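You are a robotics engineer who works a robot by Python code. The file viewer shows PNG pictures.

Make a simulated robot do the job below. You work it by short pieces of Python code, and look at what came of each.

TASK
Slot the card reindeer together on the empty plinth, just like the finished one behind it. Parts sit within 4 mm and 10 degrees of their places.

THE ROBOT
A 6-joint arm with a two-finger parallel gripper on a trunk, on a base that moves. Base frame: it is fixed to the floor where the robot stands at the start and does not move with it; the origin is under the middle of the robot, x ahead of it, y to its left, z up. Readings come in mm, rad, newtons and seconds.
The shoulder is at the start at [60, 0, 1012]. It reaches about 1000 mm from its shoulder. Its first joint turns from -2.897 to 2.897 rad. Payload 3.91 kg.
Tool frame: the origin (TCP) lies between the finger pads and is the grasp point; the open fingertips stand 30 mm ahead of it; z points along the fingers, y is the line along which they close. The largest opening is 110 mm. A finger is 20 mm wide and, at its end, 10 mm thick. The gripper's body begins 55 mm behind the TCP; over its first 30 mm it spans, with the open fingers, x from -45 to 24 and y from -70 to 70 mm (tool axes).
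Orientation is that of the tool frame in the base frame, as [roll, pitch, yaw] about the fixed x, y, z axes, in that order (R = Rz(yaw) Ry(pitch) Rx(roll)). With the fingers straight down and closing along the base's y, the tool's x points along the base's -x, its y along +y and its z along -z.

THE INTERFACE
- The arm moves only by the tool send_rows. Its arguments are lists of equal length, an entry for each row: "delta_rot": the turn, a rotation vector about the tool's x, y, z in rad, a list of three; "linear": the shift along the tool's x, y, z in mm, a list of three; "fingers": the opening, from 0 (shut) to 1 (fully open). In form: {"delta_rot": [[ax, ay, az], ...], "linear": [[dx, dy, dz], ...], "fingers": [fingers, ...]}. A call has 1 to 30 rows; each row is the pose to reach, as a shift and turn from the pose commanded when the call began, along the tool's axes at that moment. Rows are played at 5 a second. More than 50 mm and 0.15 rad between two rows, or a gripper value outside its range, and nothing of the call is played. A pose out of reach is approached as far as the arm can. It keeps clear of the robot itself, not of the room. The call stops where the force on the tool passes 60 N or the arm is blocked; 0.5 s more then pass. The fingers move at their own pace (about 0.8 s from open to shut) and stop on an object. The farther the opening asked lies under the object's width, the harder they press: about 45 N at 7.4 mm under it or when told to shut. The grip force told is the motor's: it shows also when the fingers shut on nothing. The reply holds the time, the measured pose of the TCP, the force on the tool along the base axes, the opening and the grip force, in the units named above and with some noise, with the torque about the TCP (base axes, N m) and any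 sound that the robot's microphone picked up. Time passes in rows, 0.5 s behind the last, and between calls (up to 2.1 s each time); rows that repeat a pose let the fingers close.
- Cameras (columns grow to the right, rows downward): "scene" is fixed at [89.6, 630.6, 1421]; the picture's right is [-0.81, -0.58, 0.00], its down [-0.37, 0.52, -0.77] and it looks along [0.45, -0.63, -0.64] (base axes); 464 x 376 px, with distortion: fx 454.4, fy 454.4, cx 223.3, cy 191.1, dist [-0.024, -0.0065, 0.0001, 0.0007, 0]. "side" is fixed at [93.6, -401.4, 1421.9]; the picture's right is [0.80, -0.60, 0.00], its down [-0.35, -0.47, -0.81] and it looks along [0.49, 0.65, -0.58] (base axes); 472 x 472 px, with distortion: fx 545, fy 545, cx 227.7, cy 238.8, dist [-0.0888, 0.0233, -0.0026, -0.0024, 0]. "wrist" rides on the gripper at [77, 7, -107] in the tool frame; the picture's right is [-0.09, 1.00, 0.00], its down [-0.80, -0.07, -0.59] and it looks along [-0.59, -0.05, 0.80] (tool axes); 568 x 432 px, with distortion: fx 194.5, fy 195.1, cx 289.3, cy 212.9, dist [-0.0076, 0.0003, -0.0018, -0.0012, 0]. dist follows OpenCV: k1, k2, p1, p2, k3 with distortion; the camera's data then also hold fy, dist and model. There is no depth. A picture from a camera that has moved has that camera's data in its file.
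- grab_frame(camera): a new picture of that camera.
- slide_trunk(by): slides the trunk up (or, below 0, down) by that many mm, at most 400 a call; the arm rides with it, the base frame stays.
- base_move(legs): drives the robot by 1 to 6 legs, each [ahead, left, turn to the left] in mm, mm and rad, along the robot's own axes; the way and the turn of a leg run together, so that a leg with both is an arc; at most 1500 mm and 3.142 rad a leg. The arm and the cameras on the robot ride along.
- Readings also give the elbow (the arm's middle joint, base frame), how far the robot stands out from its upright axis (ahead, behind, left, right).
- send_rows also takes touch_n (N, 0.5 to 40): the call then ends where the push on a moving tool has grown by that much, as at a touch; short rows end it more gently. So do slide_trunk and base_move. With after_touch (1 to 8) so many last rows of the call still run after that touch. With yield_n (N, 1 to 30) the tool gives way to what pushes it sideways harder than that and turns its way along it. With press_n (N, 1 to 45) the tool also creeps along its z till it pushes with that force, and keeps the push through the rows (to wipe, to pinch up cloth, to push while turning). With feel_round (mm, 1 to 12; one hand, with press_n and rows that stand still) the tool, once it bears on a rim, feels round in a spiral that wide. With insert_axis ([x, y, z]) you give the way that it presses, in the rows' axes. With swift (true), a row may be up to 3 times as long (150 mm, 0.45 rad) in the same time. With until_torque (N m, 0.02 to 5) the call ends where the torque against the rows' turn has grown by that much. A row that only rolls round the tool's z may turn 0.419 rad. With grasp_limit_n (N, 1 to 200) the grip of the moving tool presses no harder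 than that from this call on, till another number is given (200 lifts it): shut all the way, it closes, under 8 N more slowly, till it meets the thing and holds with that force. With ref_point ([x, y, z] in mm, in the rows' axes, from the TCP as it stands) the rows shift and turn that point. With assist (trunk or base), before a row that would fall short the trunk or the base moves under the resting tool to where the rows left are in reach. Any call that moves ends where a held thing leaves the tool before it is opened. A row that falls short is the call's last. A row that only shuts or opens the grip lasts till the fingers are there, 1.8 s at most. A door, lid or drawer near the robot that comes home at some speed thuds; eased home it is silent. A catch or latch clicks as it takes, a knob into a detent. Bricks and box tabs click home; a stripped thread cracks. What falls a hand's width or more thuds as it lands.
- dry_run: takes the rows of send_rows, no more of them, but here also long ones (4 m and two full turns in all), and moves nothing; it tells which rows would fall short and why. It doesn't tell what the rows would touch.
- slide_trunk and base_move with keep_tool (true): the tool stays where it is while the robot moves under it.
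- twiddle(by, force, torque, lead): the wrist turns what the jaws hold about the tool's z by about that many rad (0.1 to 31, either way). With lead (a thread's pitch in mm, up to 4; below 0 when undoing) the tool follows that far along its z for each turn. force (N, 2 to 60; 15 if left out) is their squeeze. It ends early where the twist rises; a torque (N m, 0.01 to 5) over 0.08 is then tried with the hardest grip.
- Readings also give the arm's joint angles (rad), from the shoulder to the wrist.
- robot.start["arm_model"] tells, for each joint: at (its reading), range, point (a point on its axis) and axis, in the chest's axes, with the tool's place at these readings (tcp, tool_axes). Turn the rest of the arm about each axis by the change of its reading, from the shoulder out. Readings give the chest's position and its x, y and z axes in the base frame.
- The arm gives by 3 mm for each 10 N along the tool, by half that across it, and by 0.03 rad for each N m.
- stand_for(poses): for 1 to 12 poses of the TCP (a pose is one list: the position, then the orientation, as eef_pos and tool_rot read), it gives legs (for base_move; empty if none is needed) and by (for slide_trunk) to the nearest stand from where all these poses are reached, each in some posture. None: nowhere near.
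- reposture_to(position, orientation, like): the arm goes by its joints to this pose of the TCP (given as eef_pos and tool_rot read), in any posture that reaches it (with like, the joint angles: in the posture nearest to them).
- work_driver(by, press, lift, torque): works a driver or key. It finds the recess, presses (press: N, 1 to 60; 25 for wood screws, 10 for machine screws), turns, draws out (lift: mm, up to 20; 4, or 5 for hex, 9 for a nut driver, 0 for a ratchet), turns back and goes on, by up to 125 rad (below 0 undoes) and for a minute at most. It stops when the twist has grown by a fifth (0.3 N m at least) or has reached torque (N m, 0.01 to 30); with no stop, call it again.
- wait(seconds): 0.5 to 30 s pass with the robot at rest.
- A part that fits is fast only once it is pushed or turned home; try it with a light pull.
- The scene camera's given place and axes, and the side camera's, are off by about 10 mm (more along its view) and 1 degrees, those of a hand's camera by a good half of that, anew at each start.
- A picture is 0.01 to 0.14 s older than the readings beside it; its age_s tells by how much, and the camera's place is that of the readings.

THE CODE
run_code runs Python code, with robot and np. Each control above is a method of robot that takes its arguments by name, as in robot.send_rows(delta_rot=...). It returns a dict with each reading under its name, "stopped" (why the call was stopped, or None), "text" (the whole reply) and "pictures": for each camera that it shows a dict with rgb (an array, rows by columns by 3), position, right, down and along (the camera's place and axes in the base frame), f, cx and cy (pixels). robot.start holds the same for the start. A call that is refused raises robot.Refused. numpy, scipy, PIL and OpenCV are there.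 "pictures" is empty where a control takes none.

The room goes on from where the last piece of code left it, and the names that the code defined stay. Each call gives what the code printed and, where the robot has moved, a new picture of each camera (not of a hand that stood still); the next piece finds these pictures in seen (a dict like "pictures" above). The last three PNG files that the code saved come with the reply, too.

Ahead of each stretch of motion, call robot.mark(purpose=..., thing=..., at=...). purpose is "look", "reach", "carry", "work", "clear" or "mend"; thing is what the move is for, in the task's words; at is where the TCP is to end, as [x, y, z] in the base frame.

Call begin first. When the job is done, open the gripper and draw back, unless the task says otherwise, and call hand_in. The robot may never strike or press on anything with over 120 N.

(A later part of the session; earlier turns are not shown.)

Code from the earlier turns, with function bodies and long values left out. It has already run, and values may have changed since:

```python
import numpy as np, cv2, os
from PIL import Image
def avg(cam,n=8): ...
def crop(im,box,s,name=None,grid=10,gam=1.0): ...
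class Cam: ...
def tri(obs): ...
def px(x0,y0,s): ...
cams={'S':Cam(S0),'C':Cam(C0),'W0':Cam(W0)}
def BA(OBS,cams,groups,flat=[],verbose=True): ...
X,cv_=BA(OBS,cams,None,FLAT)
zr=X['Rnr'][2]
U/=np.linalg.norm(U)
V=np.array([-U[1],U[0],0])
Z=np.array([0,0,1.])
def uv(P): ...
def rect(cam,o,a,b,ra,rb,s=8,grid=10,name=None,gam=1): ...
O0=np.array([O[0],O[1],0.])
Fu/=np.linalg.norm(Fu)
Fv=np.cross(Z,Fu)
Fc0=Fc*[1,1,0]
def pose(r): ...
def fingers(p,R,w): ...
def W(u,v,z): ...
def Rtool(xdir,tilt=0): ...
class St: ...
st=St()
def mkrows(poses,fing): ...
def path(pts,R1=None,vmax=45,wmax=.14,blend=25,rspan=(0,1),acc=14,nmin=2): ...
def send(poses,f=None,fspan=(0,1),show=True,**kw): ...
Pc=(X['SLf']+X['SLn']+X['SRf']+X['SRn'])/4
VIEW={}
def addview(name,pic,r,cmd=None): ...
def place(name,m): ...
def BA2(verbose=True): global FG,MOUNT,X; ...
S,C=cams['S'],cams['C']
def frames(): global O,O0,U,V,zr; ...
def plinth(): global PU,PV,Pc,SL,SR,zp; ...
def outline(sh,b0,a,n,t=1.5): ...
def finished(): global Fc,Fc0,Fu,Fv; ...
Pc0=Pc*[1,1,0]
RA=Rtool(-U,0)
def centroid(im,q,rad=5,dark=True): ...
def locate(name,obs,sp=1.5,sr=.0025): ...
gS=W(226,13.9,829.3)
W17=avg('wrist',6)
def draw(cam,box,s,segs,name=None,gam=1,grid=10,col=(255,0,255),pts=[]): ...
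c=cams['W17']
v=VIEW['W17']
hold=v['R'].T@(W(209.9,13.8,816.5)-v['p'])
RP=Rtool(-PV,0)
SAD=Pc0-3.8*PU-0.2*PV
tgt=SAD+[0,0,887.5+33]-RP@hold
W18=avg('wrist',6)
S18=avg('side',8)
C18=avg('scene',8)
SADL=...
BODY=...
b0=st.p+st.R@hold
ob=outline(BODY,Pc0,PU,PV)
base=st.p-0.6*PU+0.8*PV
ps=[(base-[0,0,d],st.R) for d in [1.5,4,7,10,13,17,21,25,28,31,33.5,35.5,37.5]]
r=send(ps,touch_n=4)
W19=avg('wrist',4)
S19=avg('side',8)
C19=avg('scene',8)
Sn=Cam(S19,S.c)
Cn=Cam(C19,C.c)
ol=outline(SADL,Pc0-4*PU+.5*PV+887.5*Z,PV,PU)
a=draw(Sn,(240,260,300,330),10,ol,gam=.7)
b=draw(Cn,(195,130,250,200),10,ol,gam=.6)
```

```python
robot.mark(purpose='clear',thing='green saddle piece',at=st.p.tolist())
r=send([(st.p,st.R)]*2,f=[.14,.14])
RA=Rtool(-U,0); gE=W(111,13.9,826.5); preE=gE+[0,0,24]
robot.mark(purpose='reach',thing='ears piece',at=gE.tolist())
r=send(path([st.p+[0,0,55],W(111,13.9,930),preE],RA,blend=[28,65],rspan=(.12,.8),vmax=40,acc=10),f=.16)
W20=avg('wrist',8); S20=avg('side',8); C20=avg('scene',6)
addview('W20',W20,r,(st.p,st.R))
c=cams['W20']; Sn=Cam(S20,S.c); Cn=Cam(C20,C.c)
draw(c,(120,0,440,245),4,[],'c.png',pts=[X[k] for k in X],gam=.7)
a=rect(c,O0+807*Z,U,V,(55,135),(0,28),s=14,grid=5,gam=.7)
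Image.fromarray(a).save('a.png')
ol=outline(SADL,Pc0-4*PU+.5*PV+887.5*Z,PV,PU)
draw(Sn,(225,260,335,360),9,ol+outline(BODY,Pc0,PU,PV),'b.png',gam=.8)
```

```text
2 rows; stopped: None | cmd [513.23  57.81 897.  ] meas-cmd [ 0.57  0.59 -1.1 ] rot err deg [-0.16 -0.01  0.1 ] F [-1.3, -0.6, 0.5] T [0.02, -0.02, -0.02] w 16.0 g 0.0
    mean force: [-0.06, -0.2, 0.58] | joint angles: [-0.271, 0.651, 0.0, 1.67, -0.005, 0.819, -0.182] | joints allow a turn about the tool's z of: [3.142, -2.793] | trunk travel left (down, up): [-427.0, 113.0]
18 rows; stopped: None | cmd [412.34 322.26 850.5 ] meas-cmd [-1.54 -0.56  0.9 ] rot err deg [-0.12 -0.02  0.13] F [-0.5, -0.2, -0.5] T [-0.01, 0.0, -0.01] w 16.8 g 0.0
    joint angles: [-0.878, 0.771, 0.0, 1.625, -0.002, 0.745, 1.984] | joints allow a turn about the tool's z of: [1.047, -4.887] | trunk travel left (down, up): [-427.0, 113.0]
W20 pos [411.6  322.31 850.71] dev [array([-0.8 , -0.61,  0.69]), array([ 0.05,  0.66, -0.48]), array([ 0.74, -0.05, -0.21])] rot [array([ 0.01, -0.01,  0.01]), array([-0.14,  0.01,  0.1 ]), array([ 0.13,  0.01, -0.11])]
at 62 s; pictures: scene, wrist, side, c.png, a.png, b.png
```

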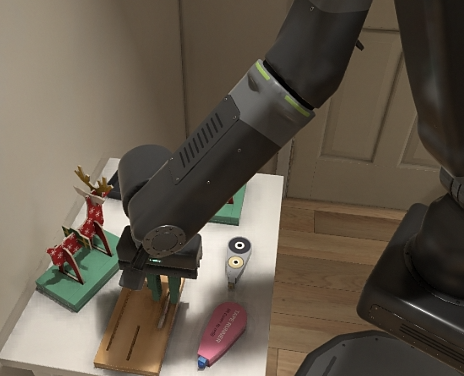

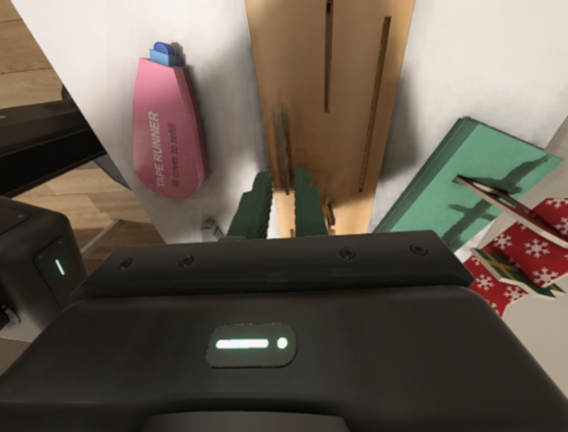

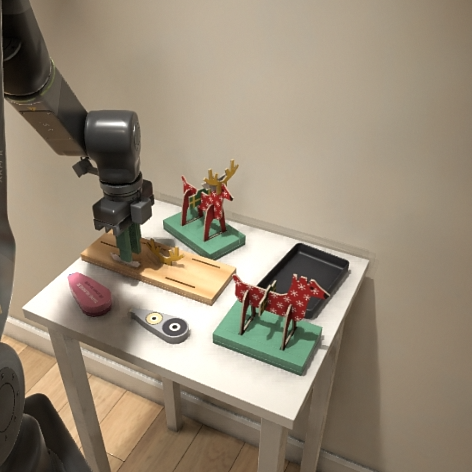

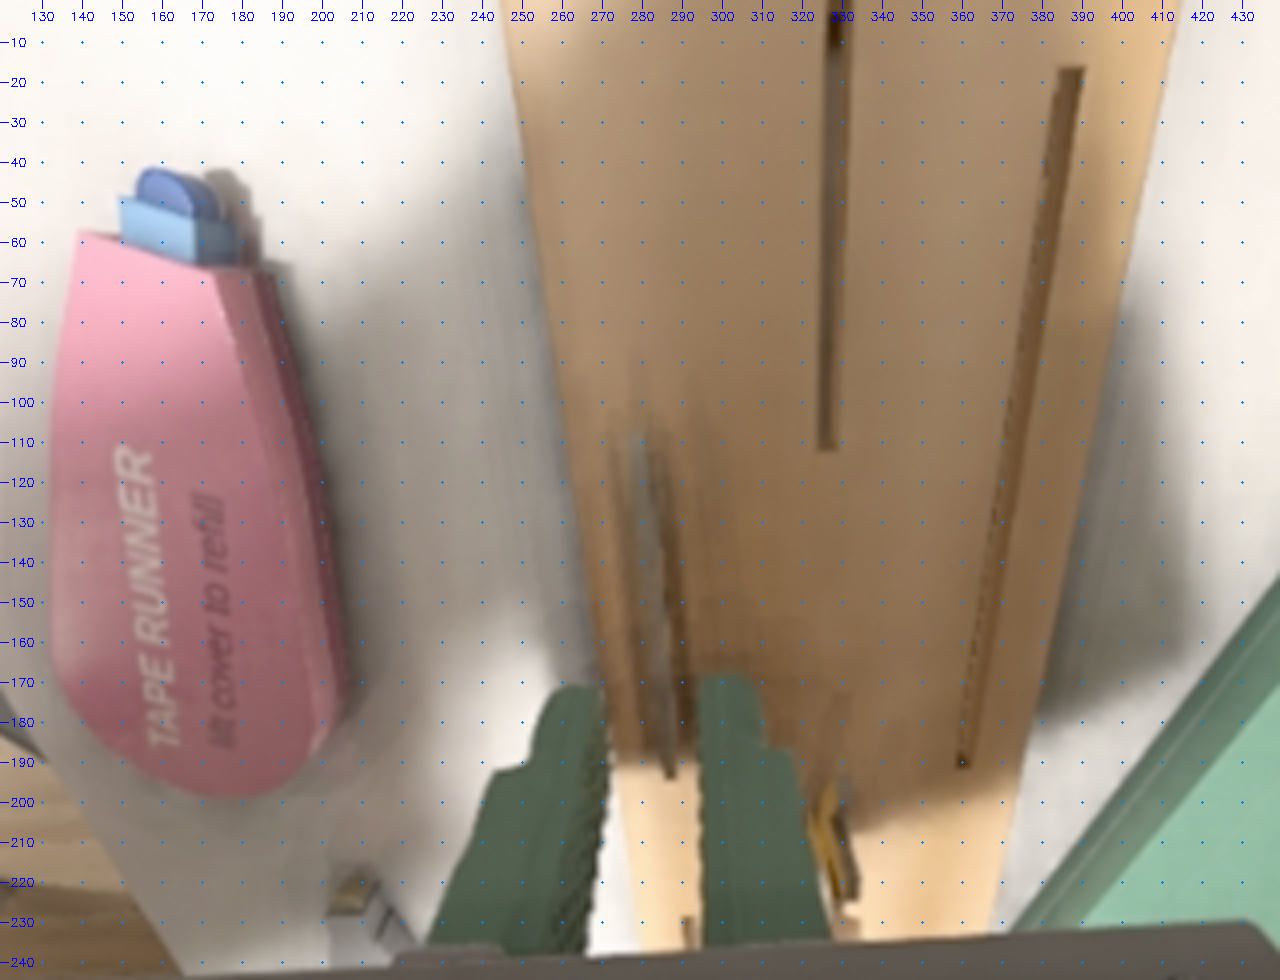

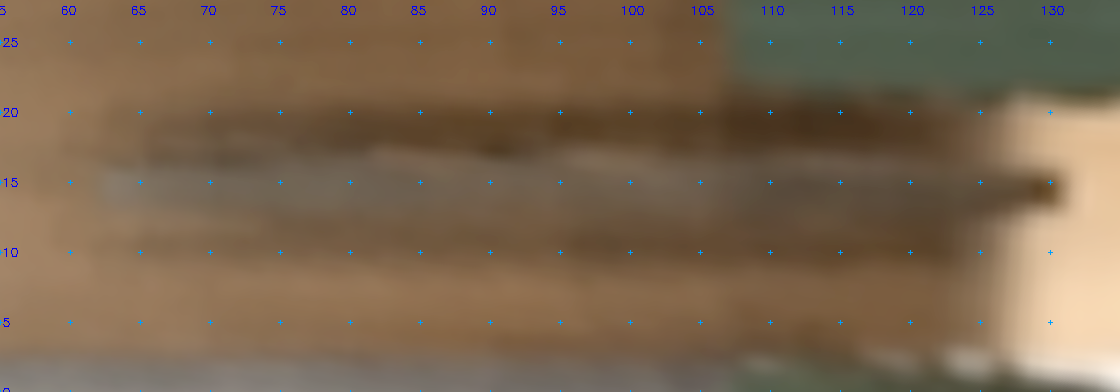

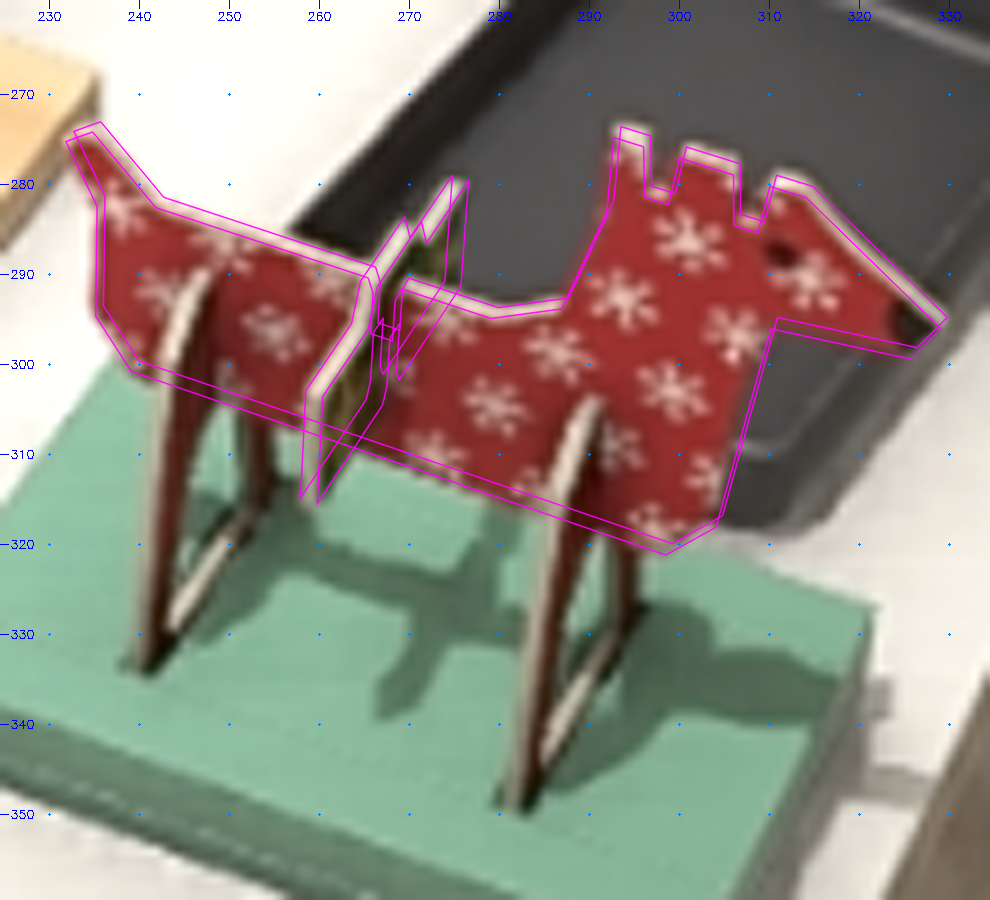

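```python
w12=px(120,0,4); c=cams['W20']
print([uv(c.plane(w12(*q),zr)) for q in [(1073,67),(962,768),(827,451)]])
w13=px(170,20,4); print([uv(cams['W11'].plane(w13(*q),zr)) for q in [(429,246),(302,515),(235,201)]])
Sg=Cam(S20,S.c); Sg2=Cam(S19,S.c)
a=rect(Sg2,O0+zr*Z,U,V,(0,280),(0,95),s=5,grid=10); b=rect(cams['W19'],O0+zr*Z,U,V,(0,280),(0,95),s=5,grid=10)
Image.fromarray(np.vstack([a,b])).save('a.png')
gE=W(111.8,14.0,826.3)
robot.mark(purpose='reach',thing='ears piece',at=gE.tolist())
ps=path([gE],RA,vmax=9,acc=4)
r=send(ps+[ps[-1]]*2,f=list(np.linspace(.16,.11,len(ps)))+[0,0])
W21=avg('wrist',8); addview('W21',W21,r,(st.p,st.R))
draw(cams['W21'],(200,0,440,245),5,[],'c.png',pts=[W(139.3,82,zr),W(69.5,48,zr),W(21.5,82,zr)],gam=.7)
```

```text
[array([ 21.45,  84.02, 793.8 ]), array([140.91,  83.1 , 793.8 ]), array([ 70. ,  49. , 793.8])]
[array([ 21.33,  82.99, 793.8 ]), array([ 70.04,  47.45, 793.8 ]), array([ 11.45,  47.75, 793.8 ])]
7 rows; stopped: None | cmd [412.79 321.59 826.3 ] meas-cmd [-0.39 -0.39 -0.4 ] rot err deg [-0.19 -0.13  0.13] F [1.0, 0.5, 1.0] T [0.01, -0.06, -0.04] w 1.9 g 45.3
    mean force: [1.42, 0.34, -0.22] | joint angles: [-0.878, 0.822, 0.0, 1.63, -0.005, 0.689, 1.986] | joints allow a turn about the tool's z of: [1.047, -4.887] | trunk travel left (down, up): [-427.0, 113.0]
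W21 pos [412.54 321.16 826.27] dev [array([-0.14,  0.04, -0.37]), array([-0.1 , -0.47,  0.34]), array([0.25, 0.43, 0.03])] rot [array([ 0.01, -0.03,  0.07]), array([-0.22, -0.06, -0.02]), array([ 0.2 ,  0.1 , -0.06])]
at 63 s; pictures: scene, wrist, side, a.png, c.png
```

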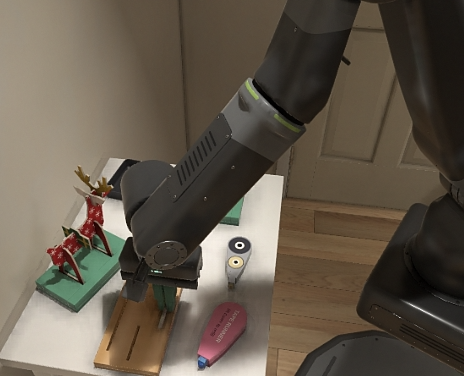

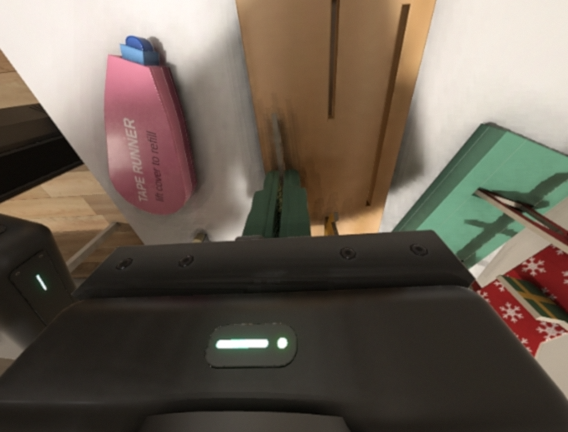

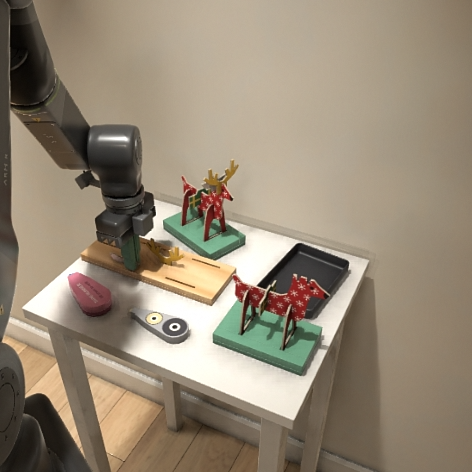

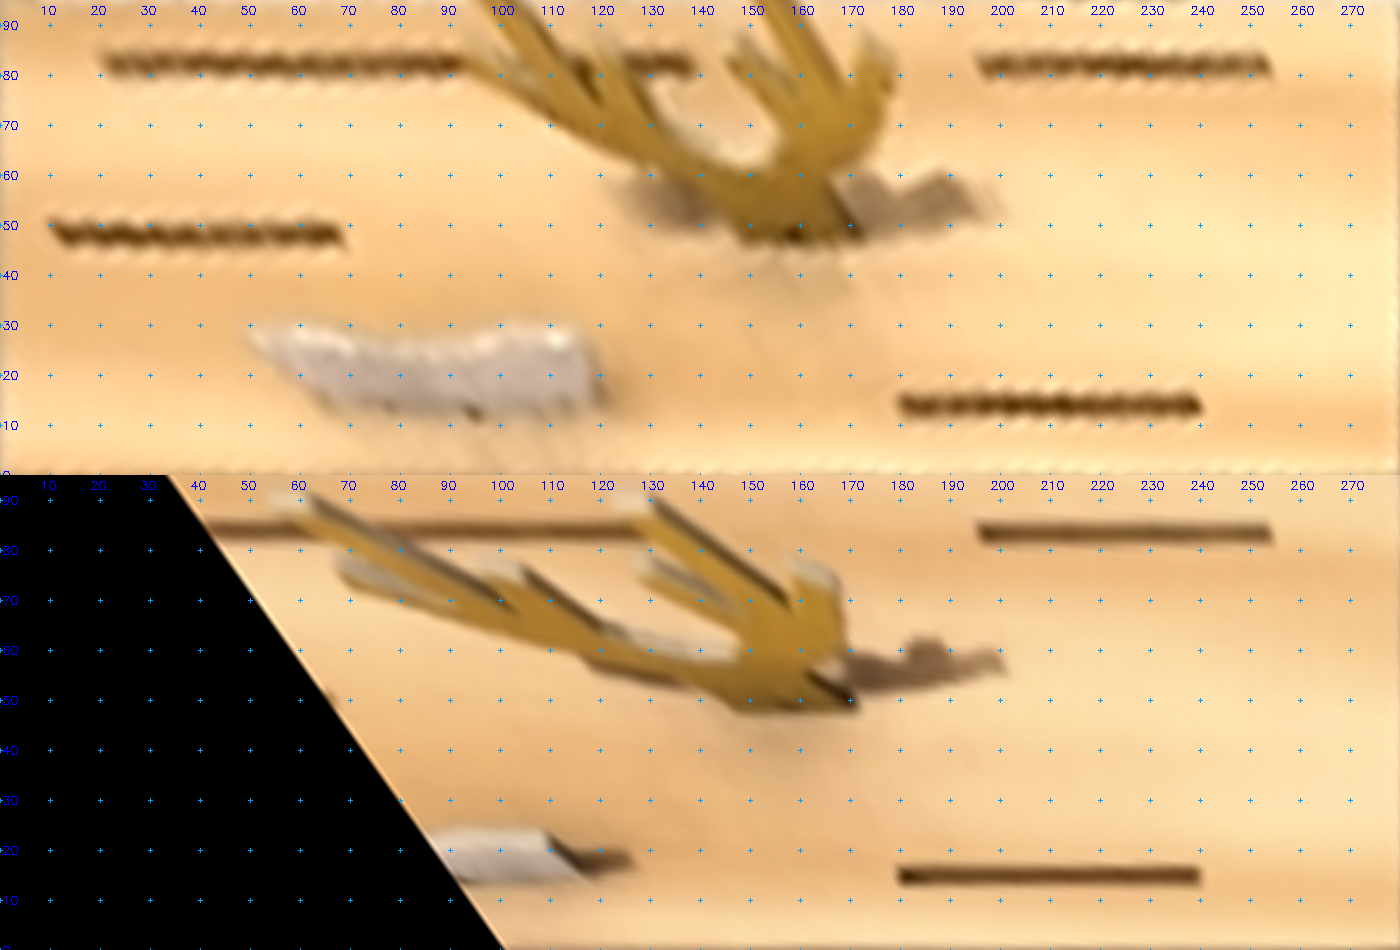

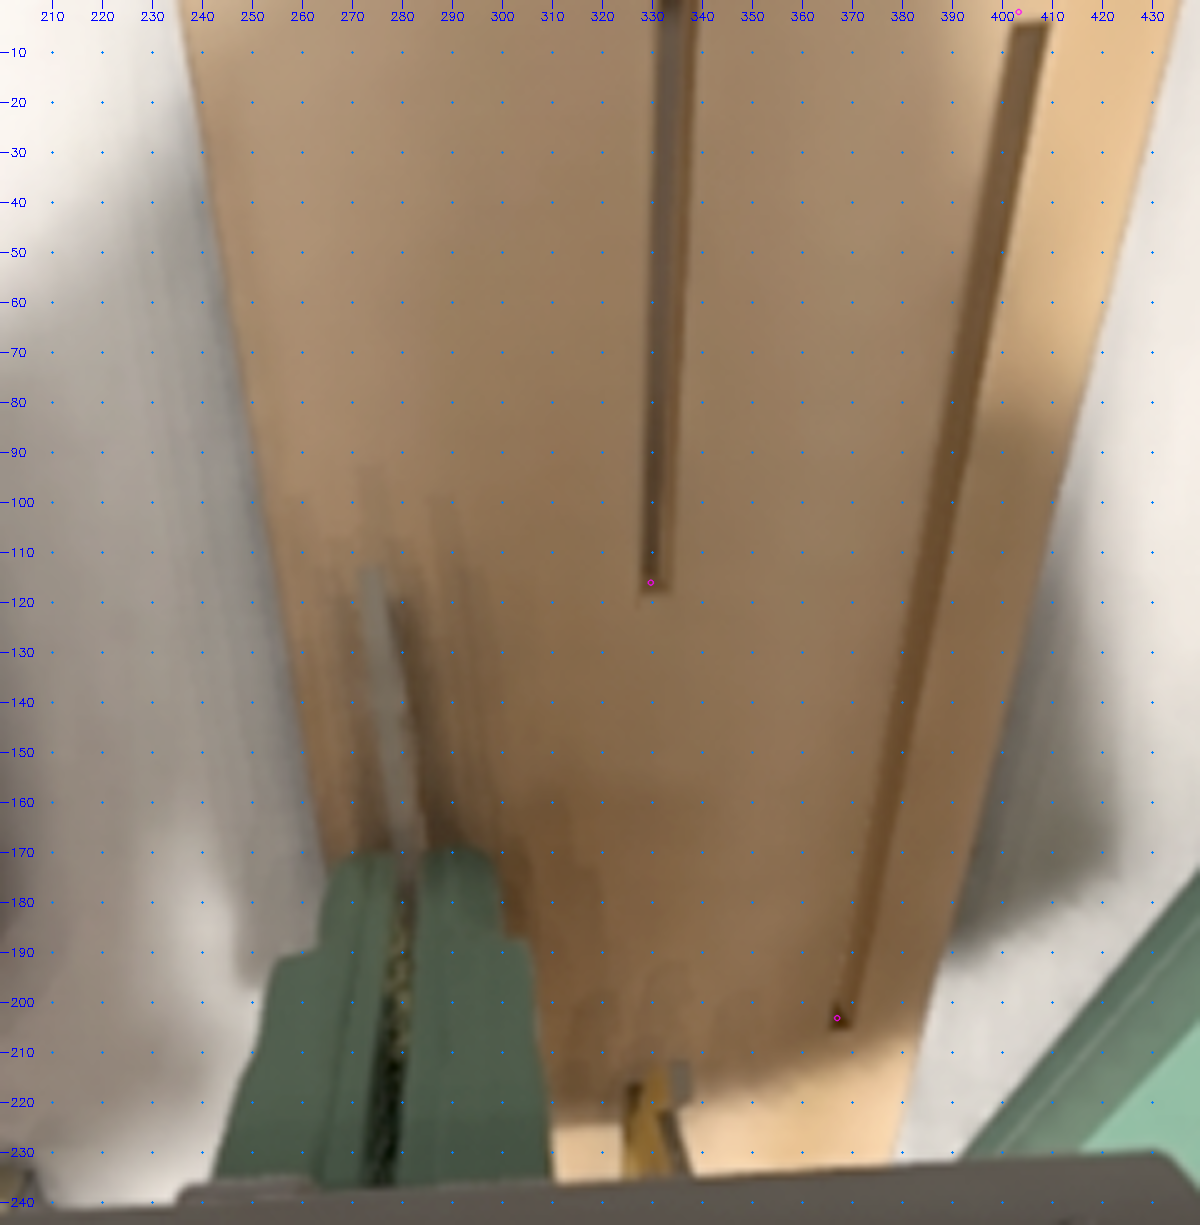

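```python
locate('W21',[(W(139.5,82.3,zr),(367.5,205.2)),(W(69.6,48,zr),(330.6,118.3)),(W(21.3,82.5,zr),(405.7,3.7))])
v=VIEW['W21']
hold=v['R'].T@(W(95.2,14,805)-v['p']); hold[1]=0; print(hold)   # top centre of the ears
RP=Rtool(-PV,0); EAR=Pc0+40.8*PU+0.7*PV; tgt=EAR+[0,0,929.5+27]-RP@hold
robot.mark(purpose='carry',thing='ears piece',at=(tgt-[0,0,27]).tolist())
ps=path([st.p+[0,0,150],tgt+[0,0,22],tgt],RP,blend=[110,21],rspan=(.12,.88),vmax=42,acc=10)
r=send(ps)
W22=avg('wrist',6); S22=avg('side',8); C22=avg('scene',8)
addview('W22',W22,r,(st.p,st.R))
Sn=Cam(S22,S.c); Cn=Cam(C22,C.c)
EARL=np.array([(-33,3),(-20,3),(-9,0),(9,0),(20,3),(33,3),(26,-8),(12,-11),(11,-21),(3.5,-21),(2,-18),(2,-11),(-2,-11),(-2,-18),(-3.5,-21),(-11,-21),(-12,-11),(-26,-8),(-33,3)])
b0=st.p+st.R@hold; ol=outline(EARL,b0,PV,PU); ob=outline(BODY,Pc0+.6*PV,PU,PV)
draw(Sn,(270,230,335,300),13,ol,'a.png',gam=.7); draw(Cn,(195,90,255,160),14,ol+ob[:1],'b.png',gam=.6)
draw(cams['W22'],(225,95,335,215),10,ol+ob,'c.png',gam=.7)
```

```text
W21 p [411.79 321.96 825.1 ] minus cmd (u,v,z) [-0.78 -0.73 -1.2 ] rot [-0.2  -0.09  0.13] sd [0.24 0.16 0.37] res px [ 0.22 -0.11 -0.23  0.01  0.03  0.03]
[15.9   0.   20.03]
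17 rows; stopped: None | cmd [534.25  17.78 976.53] meas-cmd [-1.55 -0.78  1.67] rot err deg [-0.06  0.04 -0.01] F [0.4, -0.1, -0.2] T [-0.04, 0.02, 0.0] w 1.9 g 44.7
    joint angles: [-0.171, 0.546, 0.0, 1.546, 0.002, 1.049, -0.284] | joints allow a turn about the tool's z of: [3.142, -2.618] | trunk travel left (down, up): [-427.0, 113.0]
W22 pos [533.75  17.07 977.07] dev [array([-1.05, -0.07,  1.13]), array([ 0.56, -0.64, -0.6 ]), array([ 0.49,  0.71, -0.53])] rot [array([-0.08,  0.08,  0.04]), array([ 0.1 , -0.12, -0.09]), array([-0.02,  0.04,  0.05])]
at 67 s; pictures: scene, wrist, side, a.png, b.png, c.png
```

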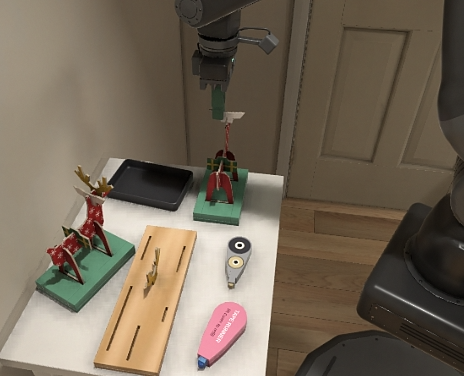

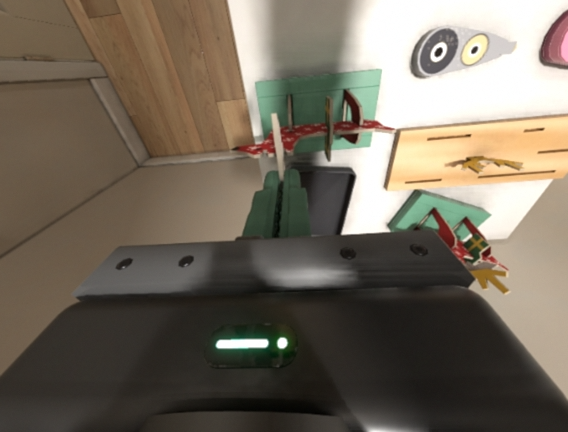

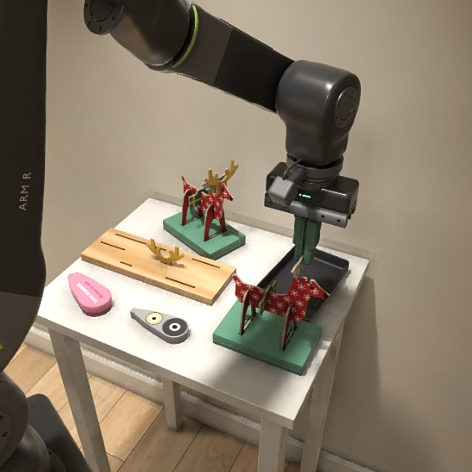

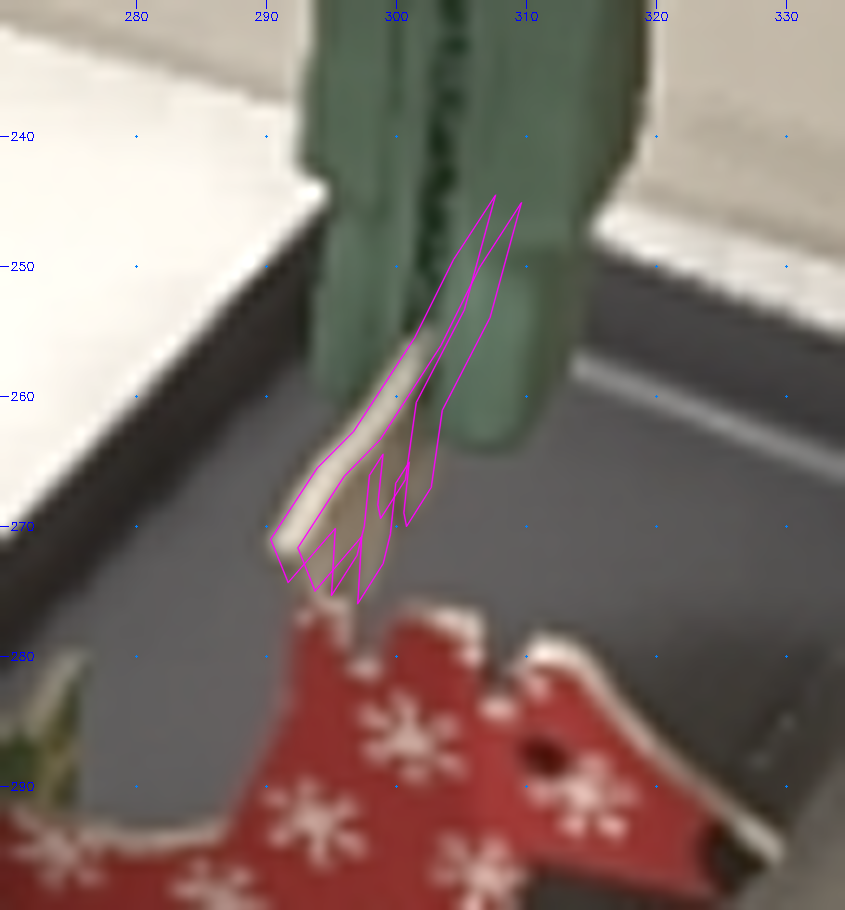

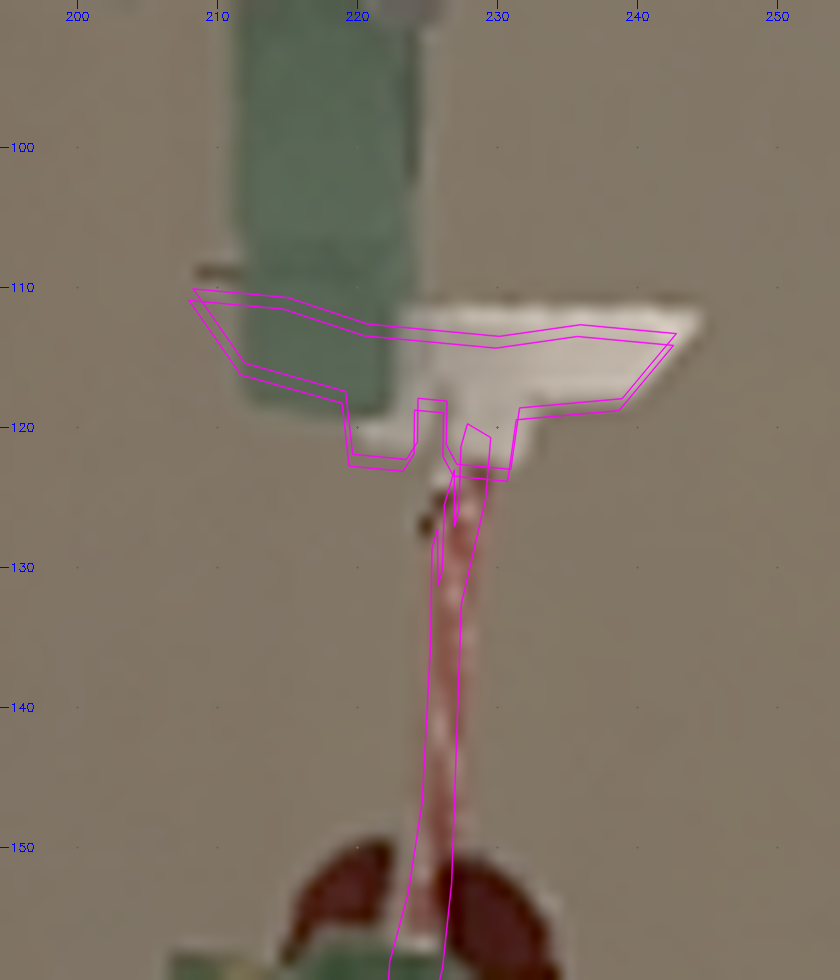

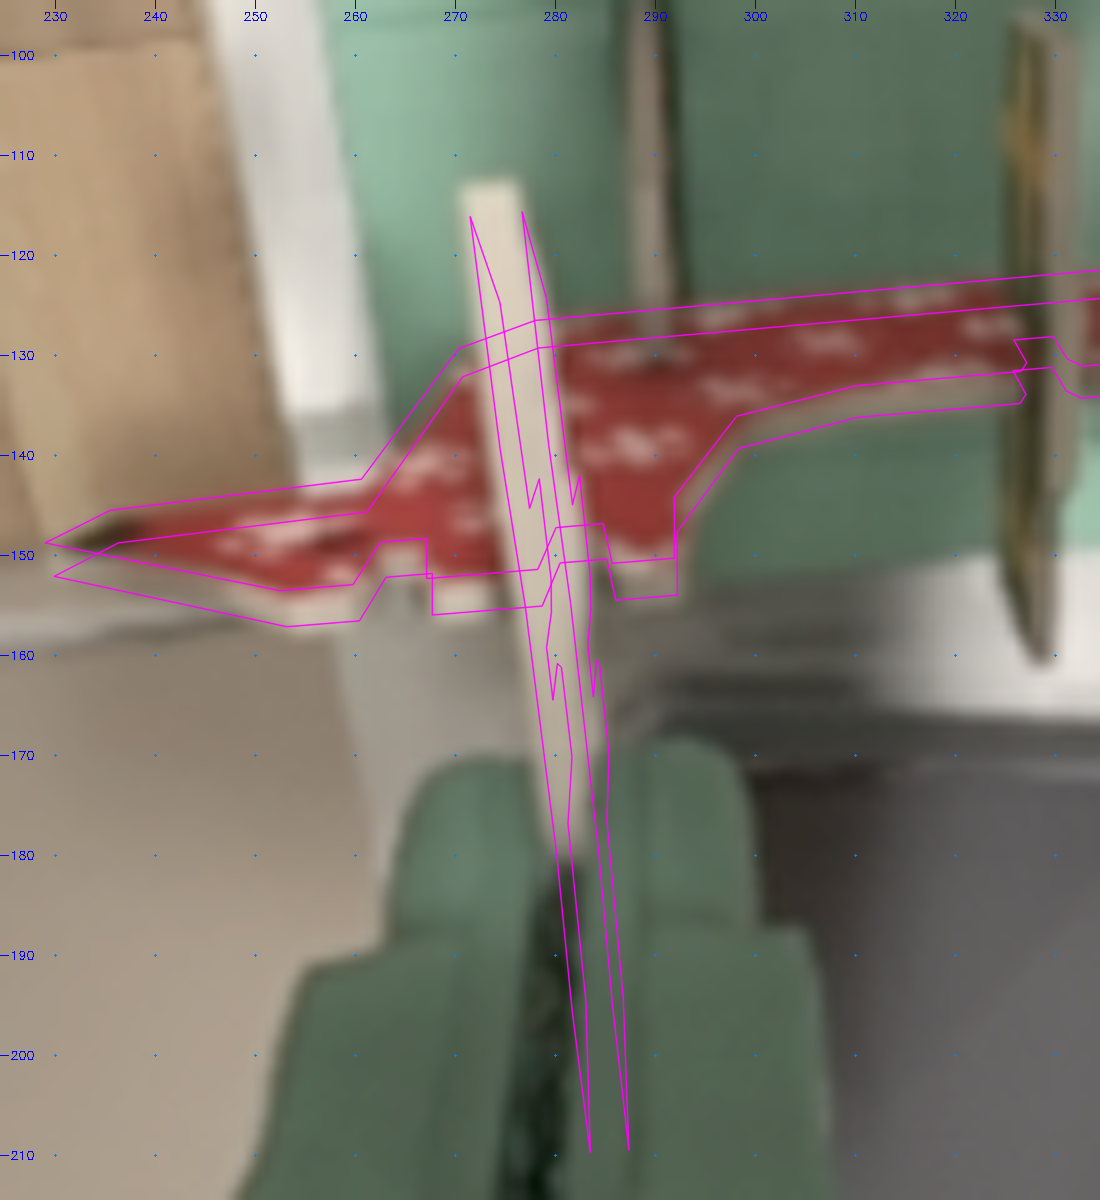

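```python
C22b=avg('scene',16); Cn=Cam(C22b,C.c)
a=rect(Cn,Pc0+(40.8-1.5)*PU,PV,Z,(-42,42),(915,972),s=13,grid=5,gam=.7)
Image.fromarray(a).save('a.png')
c=cams['W22']
a=rect(c,Pc0+927.5*Z,-PU,-PV,(-75,-15),(-15,40),s=12,grid=5,gam=.7); b=rect(c,Pc0+961*Z,-PU,-PV,(-75,-15),(-15,40),s=12,grid=5,gam=.7)
Image.fromarray(np.hstack([a,b])).save('b.png')
v=VIEW['W22']; print((v['p']-st.p)@PU,(v['p']-st.p)@PV,(v['p']-st.p)[2])
locate('W22',[(k,centroid(c.rgb,c.proj(X[k]),4)) for k in ['hub','hub2']])
draw(c,(245,55,420,200),7,[],'c.png',pts=[X[k] for k in X])
```

```text
0.4193469968131297 -0.7573309404583001 0.5330449127147858
W22 p [533.3   16.28 977.05] minus cmd (u,v,z) [ 0.92 -1.52  0.51] rot [ 0.01 -0.03 -0.01] sd [0.7  0.96 1.28] res px [-0.1   0.04  0.07 -0.07]
at 67 s; pictures: a.png, b.png, c.png
```

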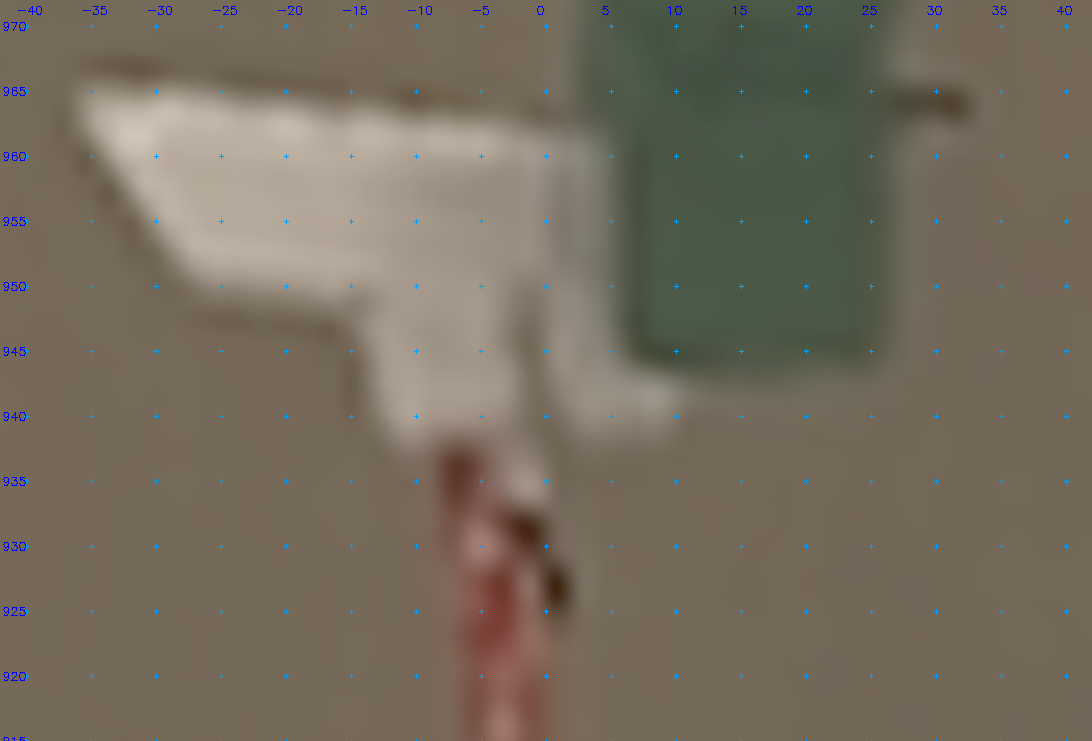

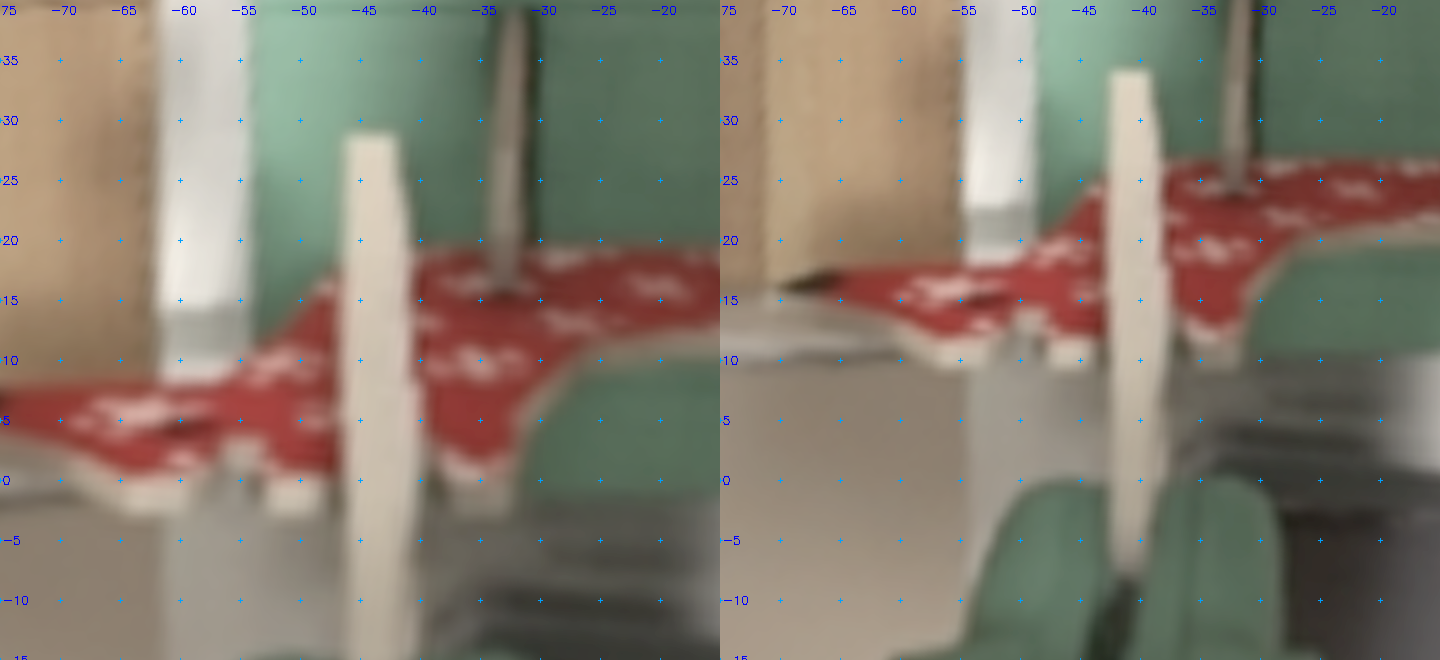

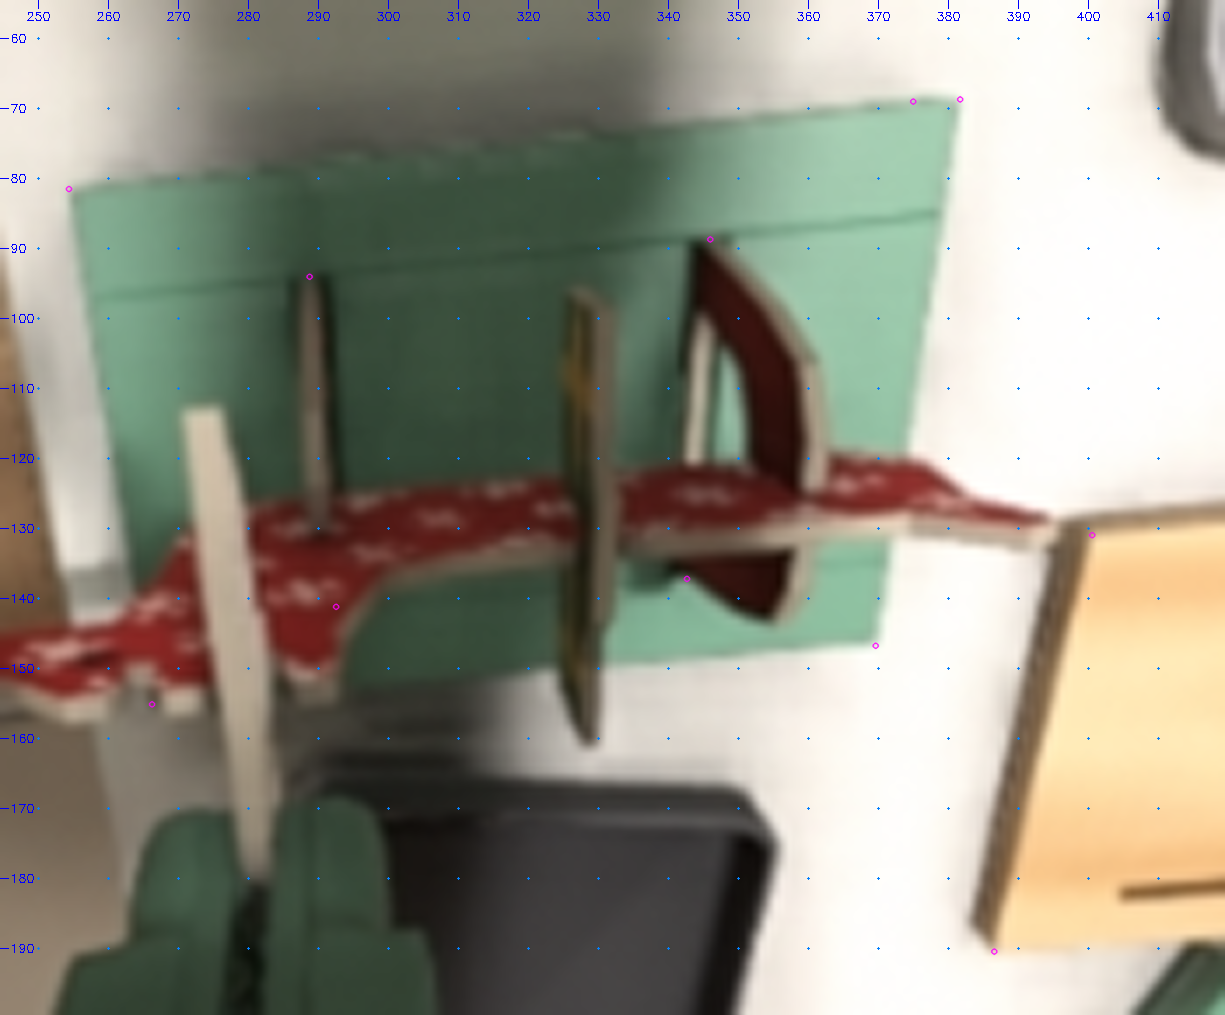

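```python
base=st.p-0.3*PU+1.8*PV
robot.mark(purpose='carry',thing='ears piece into the rear slot of the head',at=(base-[0,0,28]).tolist())
ps=[(base-[0,0,d],st.R) for d in [1.5,4,7,10,13,16.5,20,23,26,28.5,31,33,35]]
r=send(ps,touch_n=4)
st.p=np.array([base[0],base[1],r['eef_pos'][2]]); print(st.p)
W23=avg('wrist',4); S23=avg('side',8); C23=avg('scene',12); Sn=Cam(S23,S.c); Cn=Cam(C23,C.c)
addview('W23',W23,r)
a=rect(Cn,Pc0+(40.8-1.5)*PU,PV,Z,(-42,42),(895,950),s=8,grid=5,gam=.7); b=rect(C,Fc0+(41-1.5)*Fu,Fv,Z,(-42,42),(895,950),s=8,grid=5,gam=.7)
Image.fromarray(np.hstack([a,b])).save('a.png')
draw(cams['W23'],(200,95,370,235),7,[],'c.png',gam=.7)
```

```text
13 rows; stopped: stopped in row 8: the force on the tool changed by as much as was asked; the commanded pose now lies on the row's line, as far along as the tool got | cmd [535.3  18.7 959.8] meas-cmd [0. 0. 0.] rot err deg [ 0.05 -0.17 -0.19] F [-0.7, 0.0, 1.1] T [0.0, 0.05, -0.04] w 1.9 g 44.9
    joint angles: [-0.176, 0.576, 0.0, 1.559, 0.0, 1.005, -0.278] | joints allow a turn about the tool's z of: [3.142, -2.618] | trunk travel left (down, up): [-427.0, 113.0] | stopped in row 8: the force on the tool changed by as much as was asked; the commanded pose now lies on the row's line, as far along as the tool got
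[535.73  18.84 959.8 ]
W23 pos [535.89  18.38 959.83] dev [array([-0.59,  0.32, -0.03]), array([ 0.59, -0.32,  0.03])] rot [array([-0.02,  0.  , -0.07]), array([ 0.02, -0.  ,  0.07])]
at 69 s; pictures: scene, wrist, side, a.png, c.png
```

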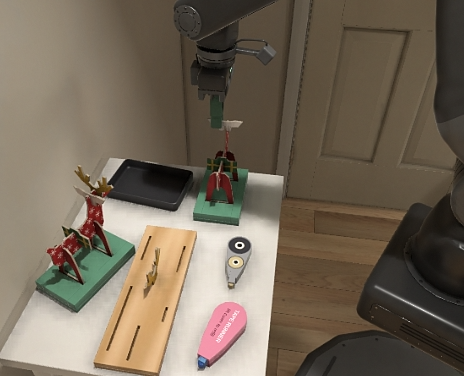

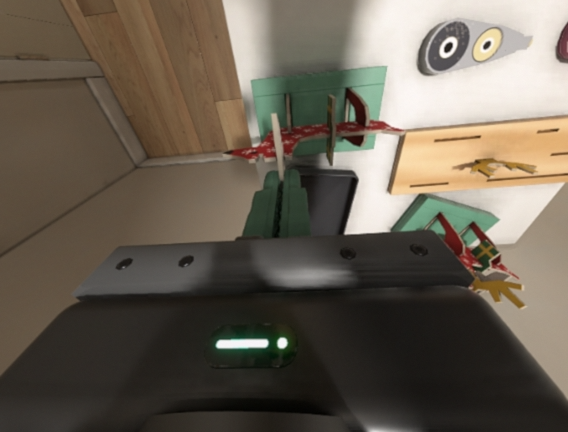

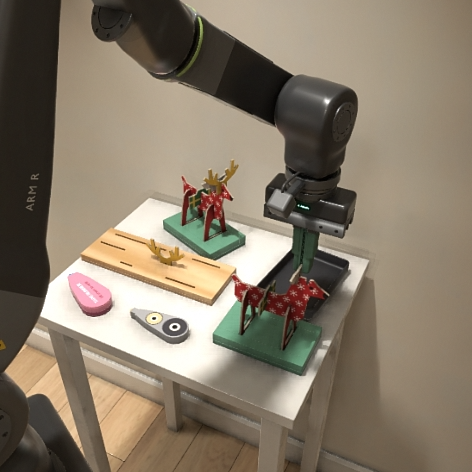

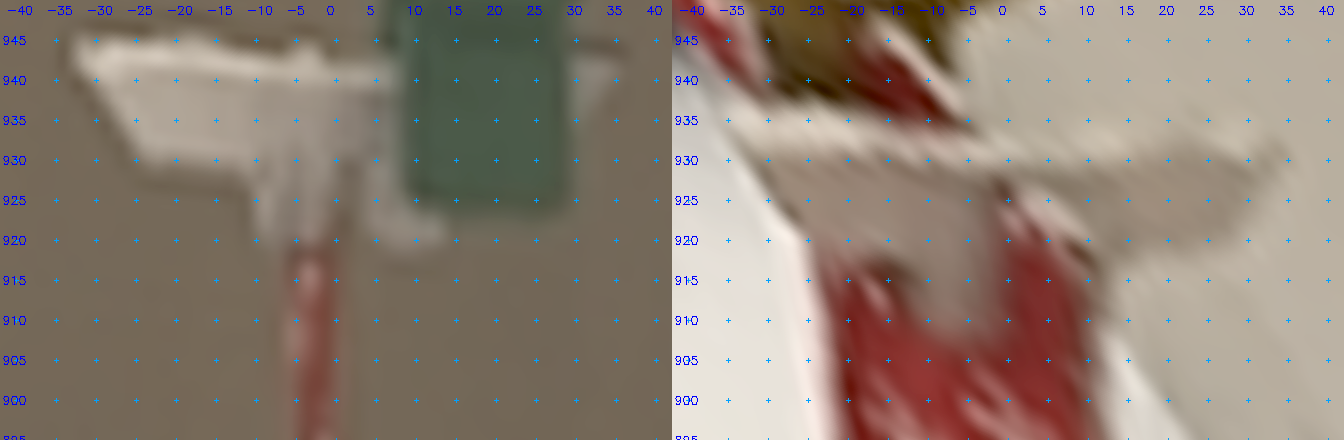

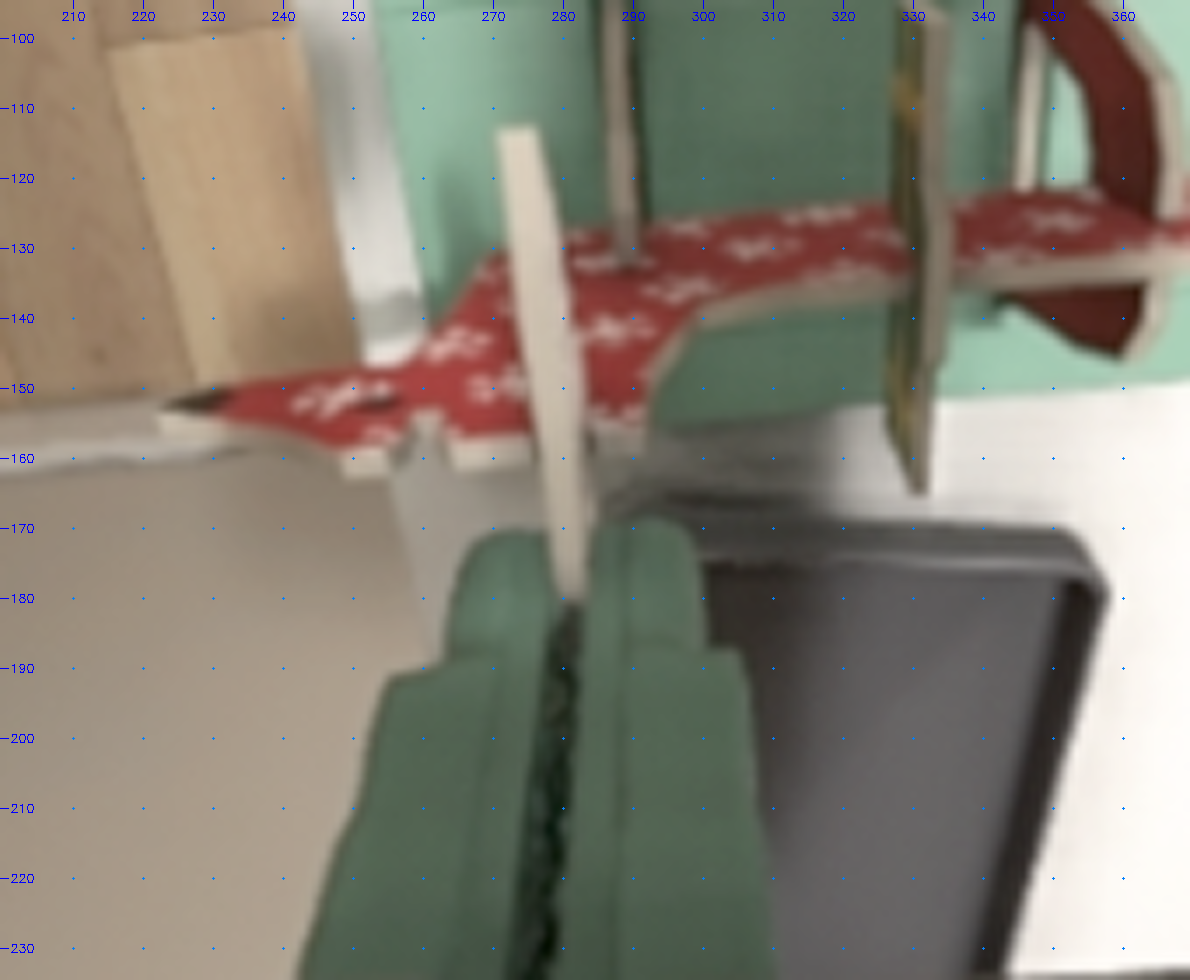

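```python
c=cams['W23']; locate('W23',[(k,centroid(c.rgb,c.proj(X[k]),4)) for k in ['hub','hub2']])
v=VIEW['W23']; 
a=rect(c,Pc0+927.5*Z,-PU,-PV,(-70,-20),(-12,40),s=14,grid=5,gam=.7); b=rect(c,Pc0+(v['p'][2]-14.5)*Z,-PU,-PV,(-70,-20),(-12,40),s=14,grid=5,gam=.7)
Image.fromarray(np.hstack([a,b])).save('b.png')
print((v['p']-Pc)@PU,(v['p']-Pc)@PV,v['p'][2], 'W22',(VIEW['W22']['p']-Pc)@PU,(VIEW['W22']['p']-Pc)@PV)
Cn=Cam(avg('scene',20),C.c); C2n=Cam(C22b,C.c); C0n=Cam(C19,C.c)
def enh(a): return np.clip((a.astype(float)-60)*1.9,0,255).astype(np.uint8)
ims=[enh(rect(k,Pc0+(40.8-1.5)*PU,PV,Z,(-18,18),(905,965),s=13,grid=5,gam=.7)) for k in (C2n,Cn,C0n)]
Image.fromarray(np.hstack(ims)).save('a.png')
Sn=Cam(S23,S.c); draw(Sn,(275,245,335,305),14,outline(BODY,Pc0+.3*PV,PU,PV),'c.png',gam=.7)
```

```text
W23 p [535.38  18.08 960.32] minus cmd (u,v,z) [ 0.52 -0.65  0.52] rot [ 0.08 -0.14 -0.05] sd [0.72 0.95 1.31] res px [-0.15  0.2   0.14 -0.21]
41.027958179597235 17.74808742362672 960.3214059179244 W22 41.72989998289761 15.083485744418073
at 69 s; pictures: b.png, a.png, c.png
```

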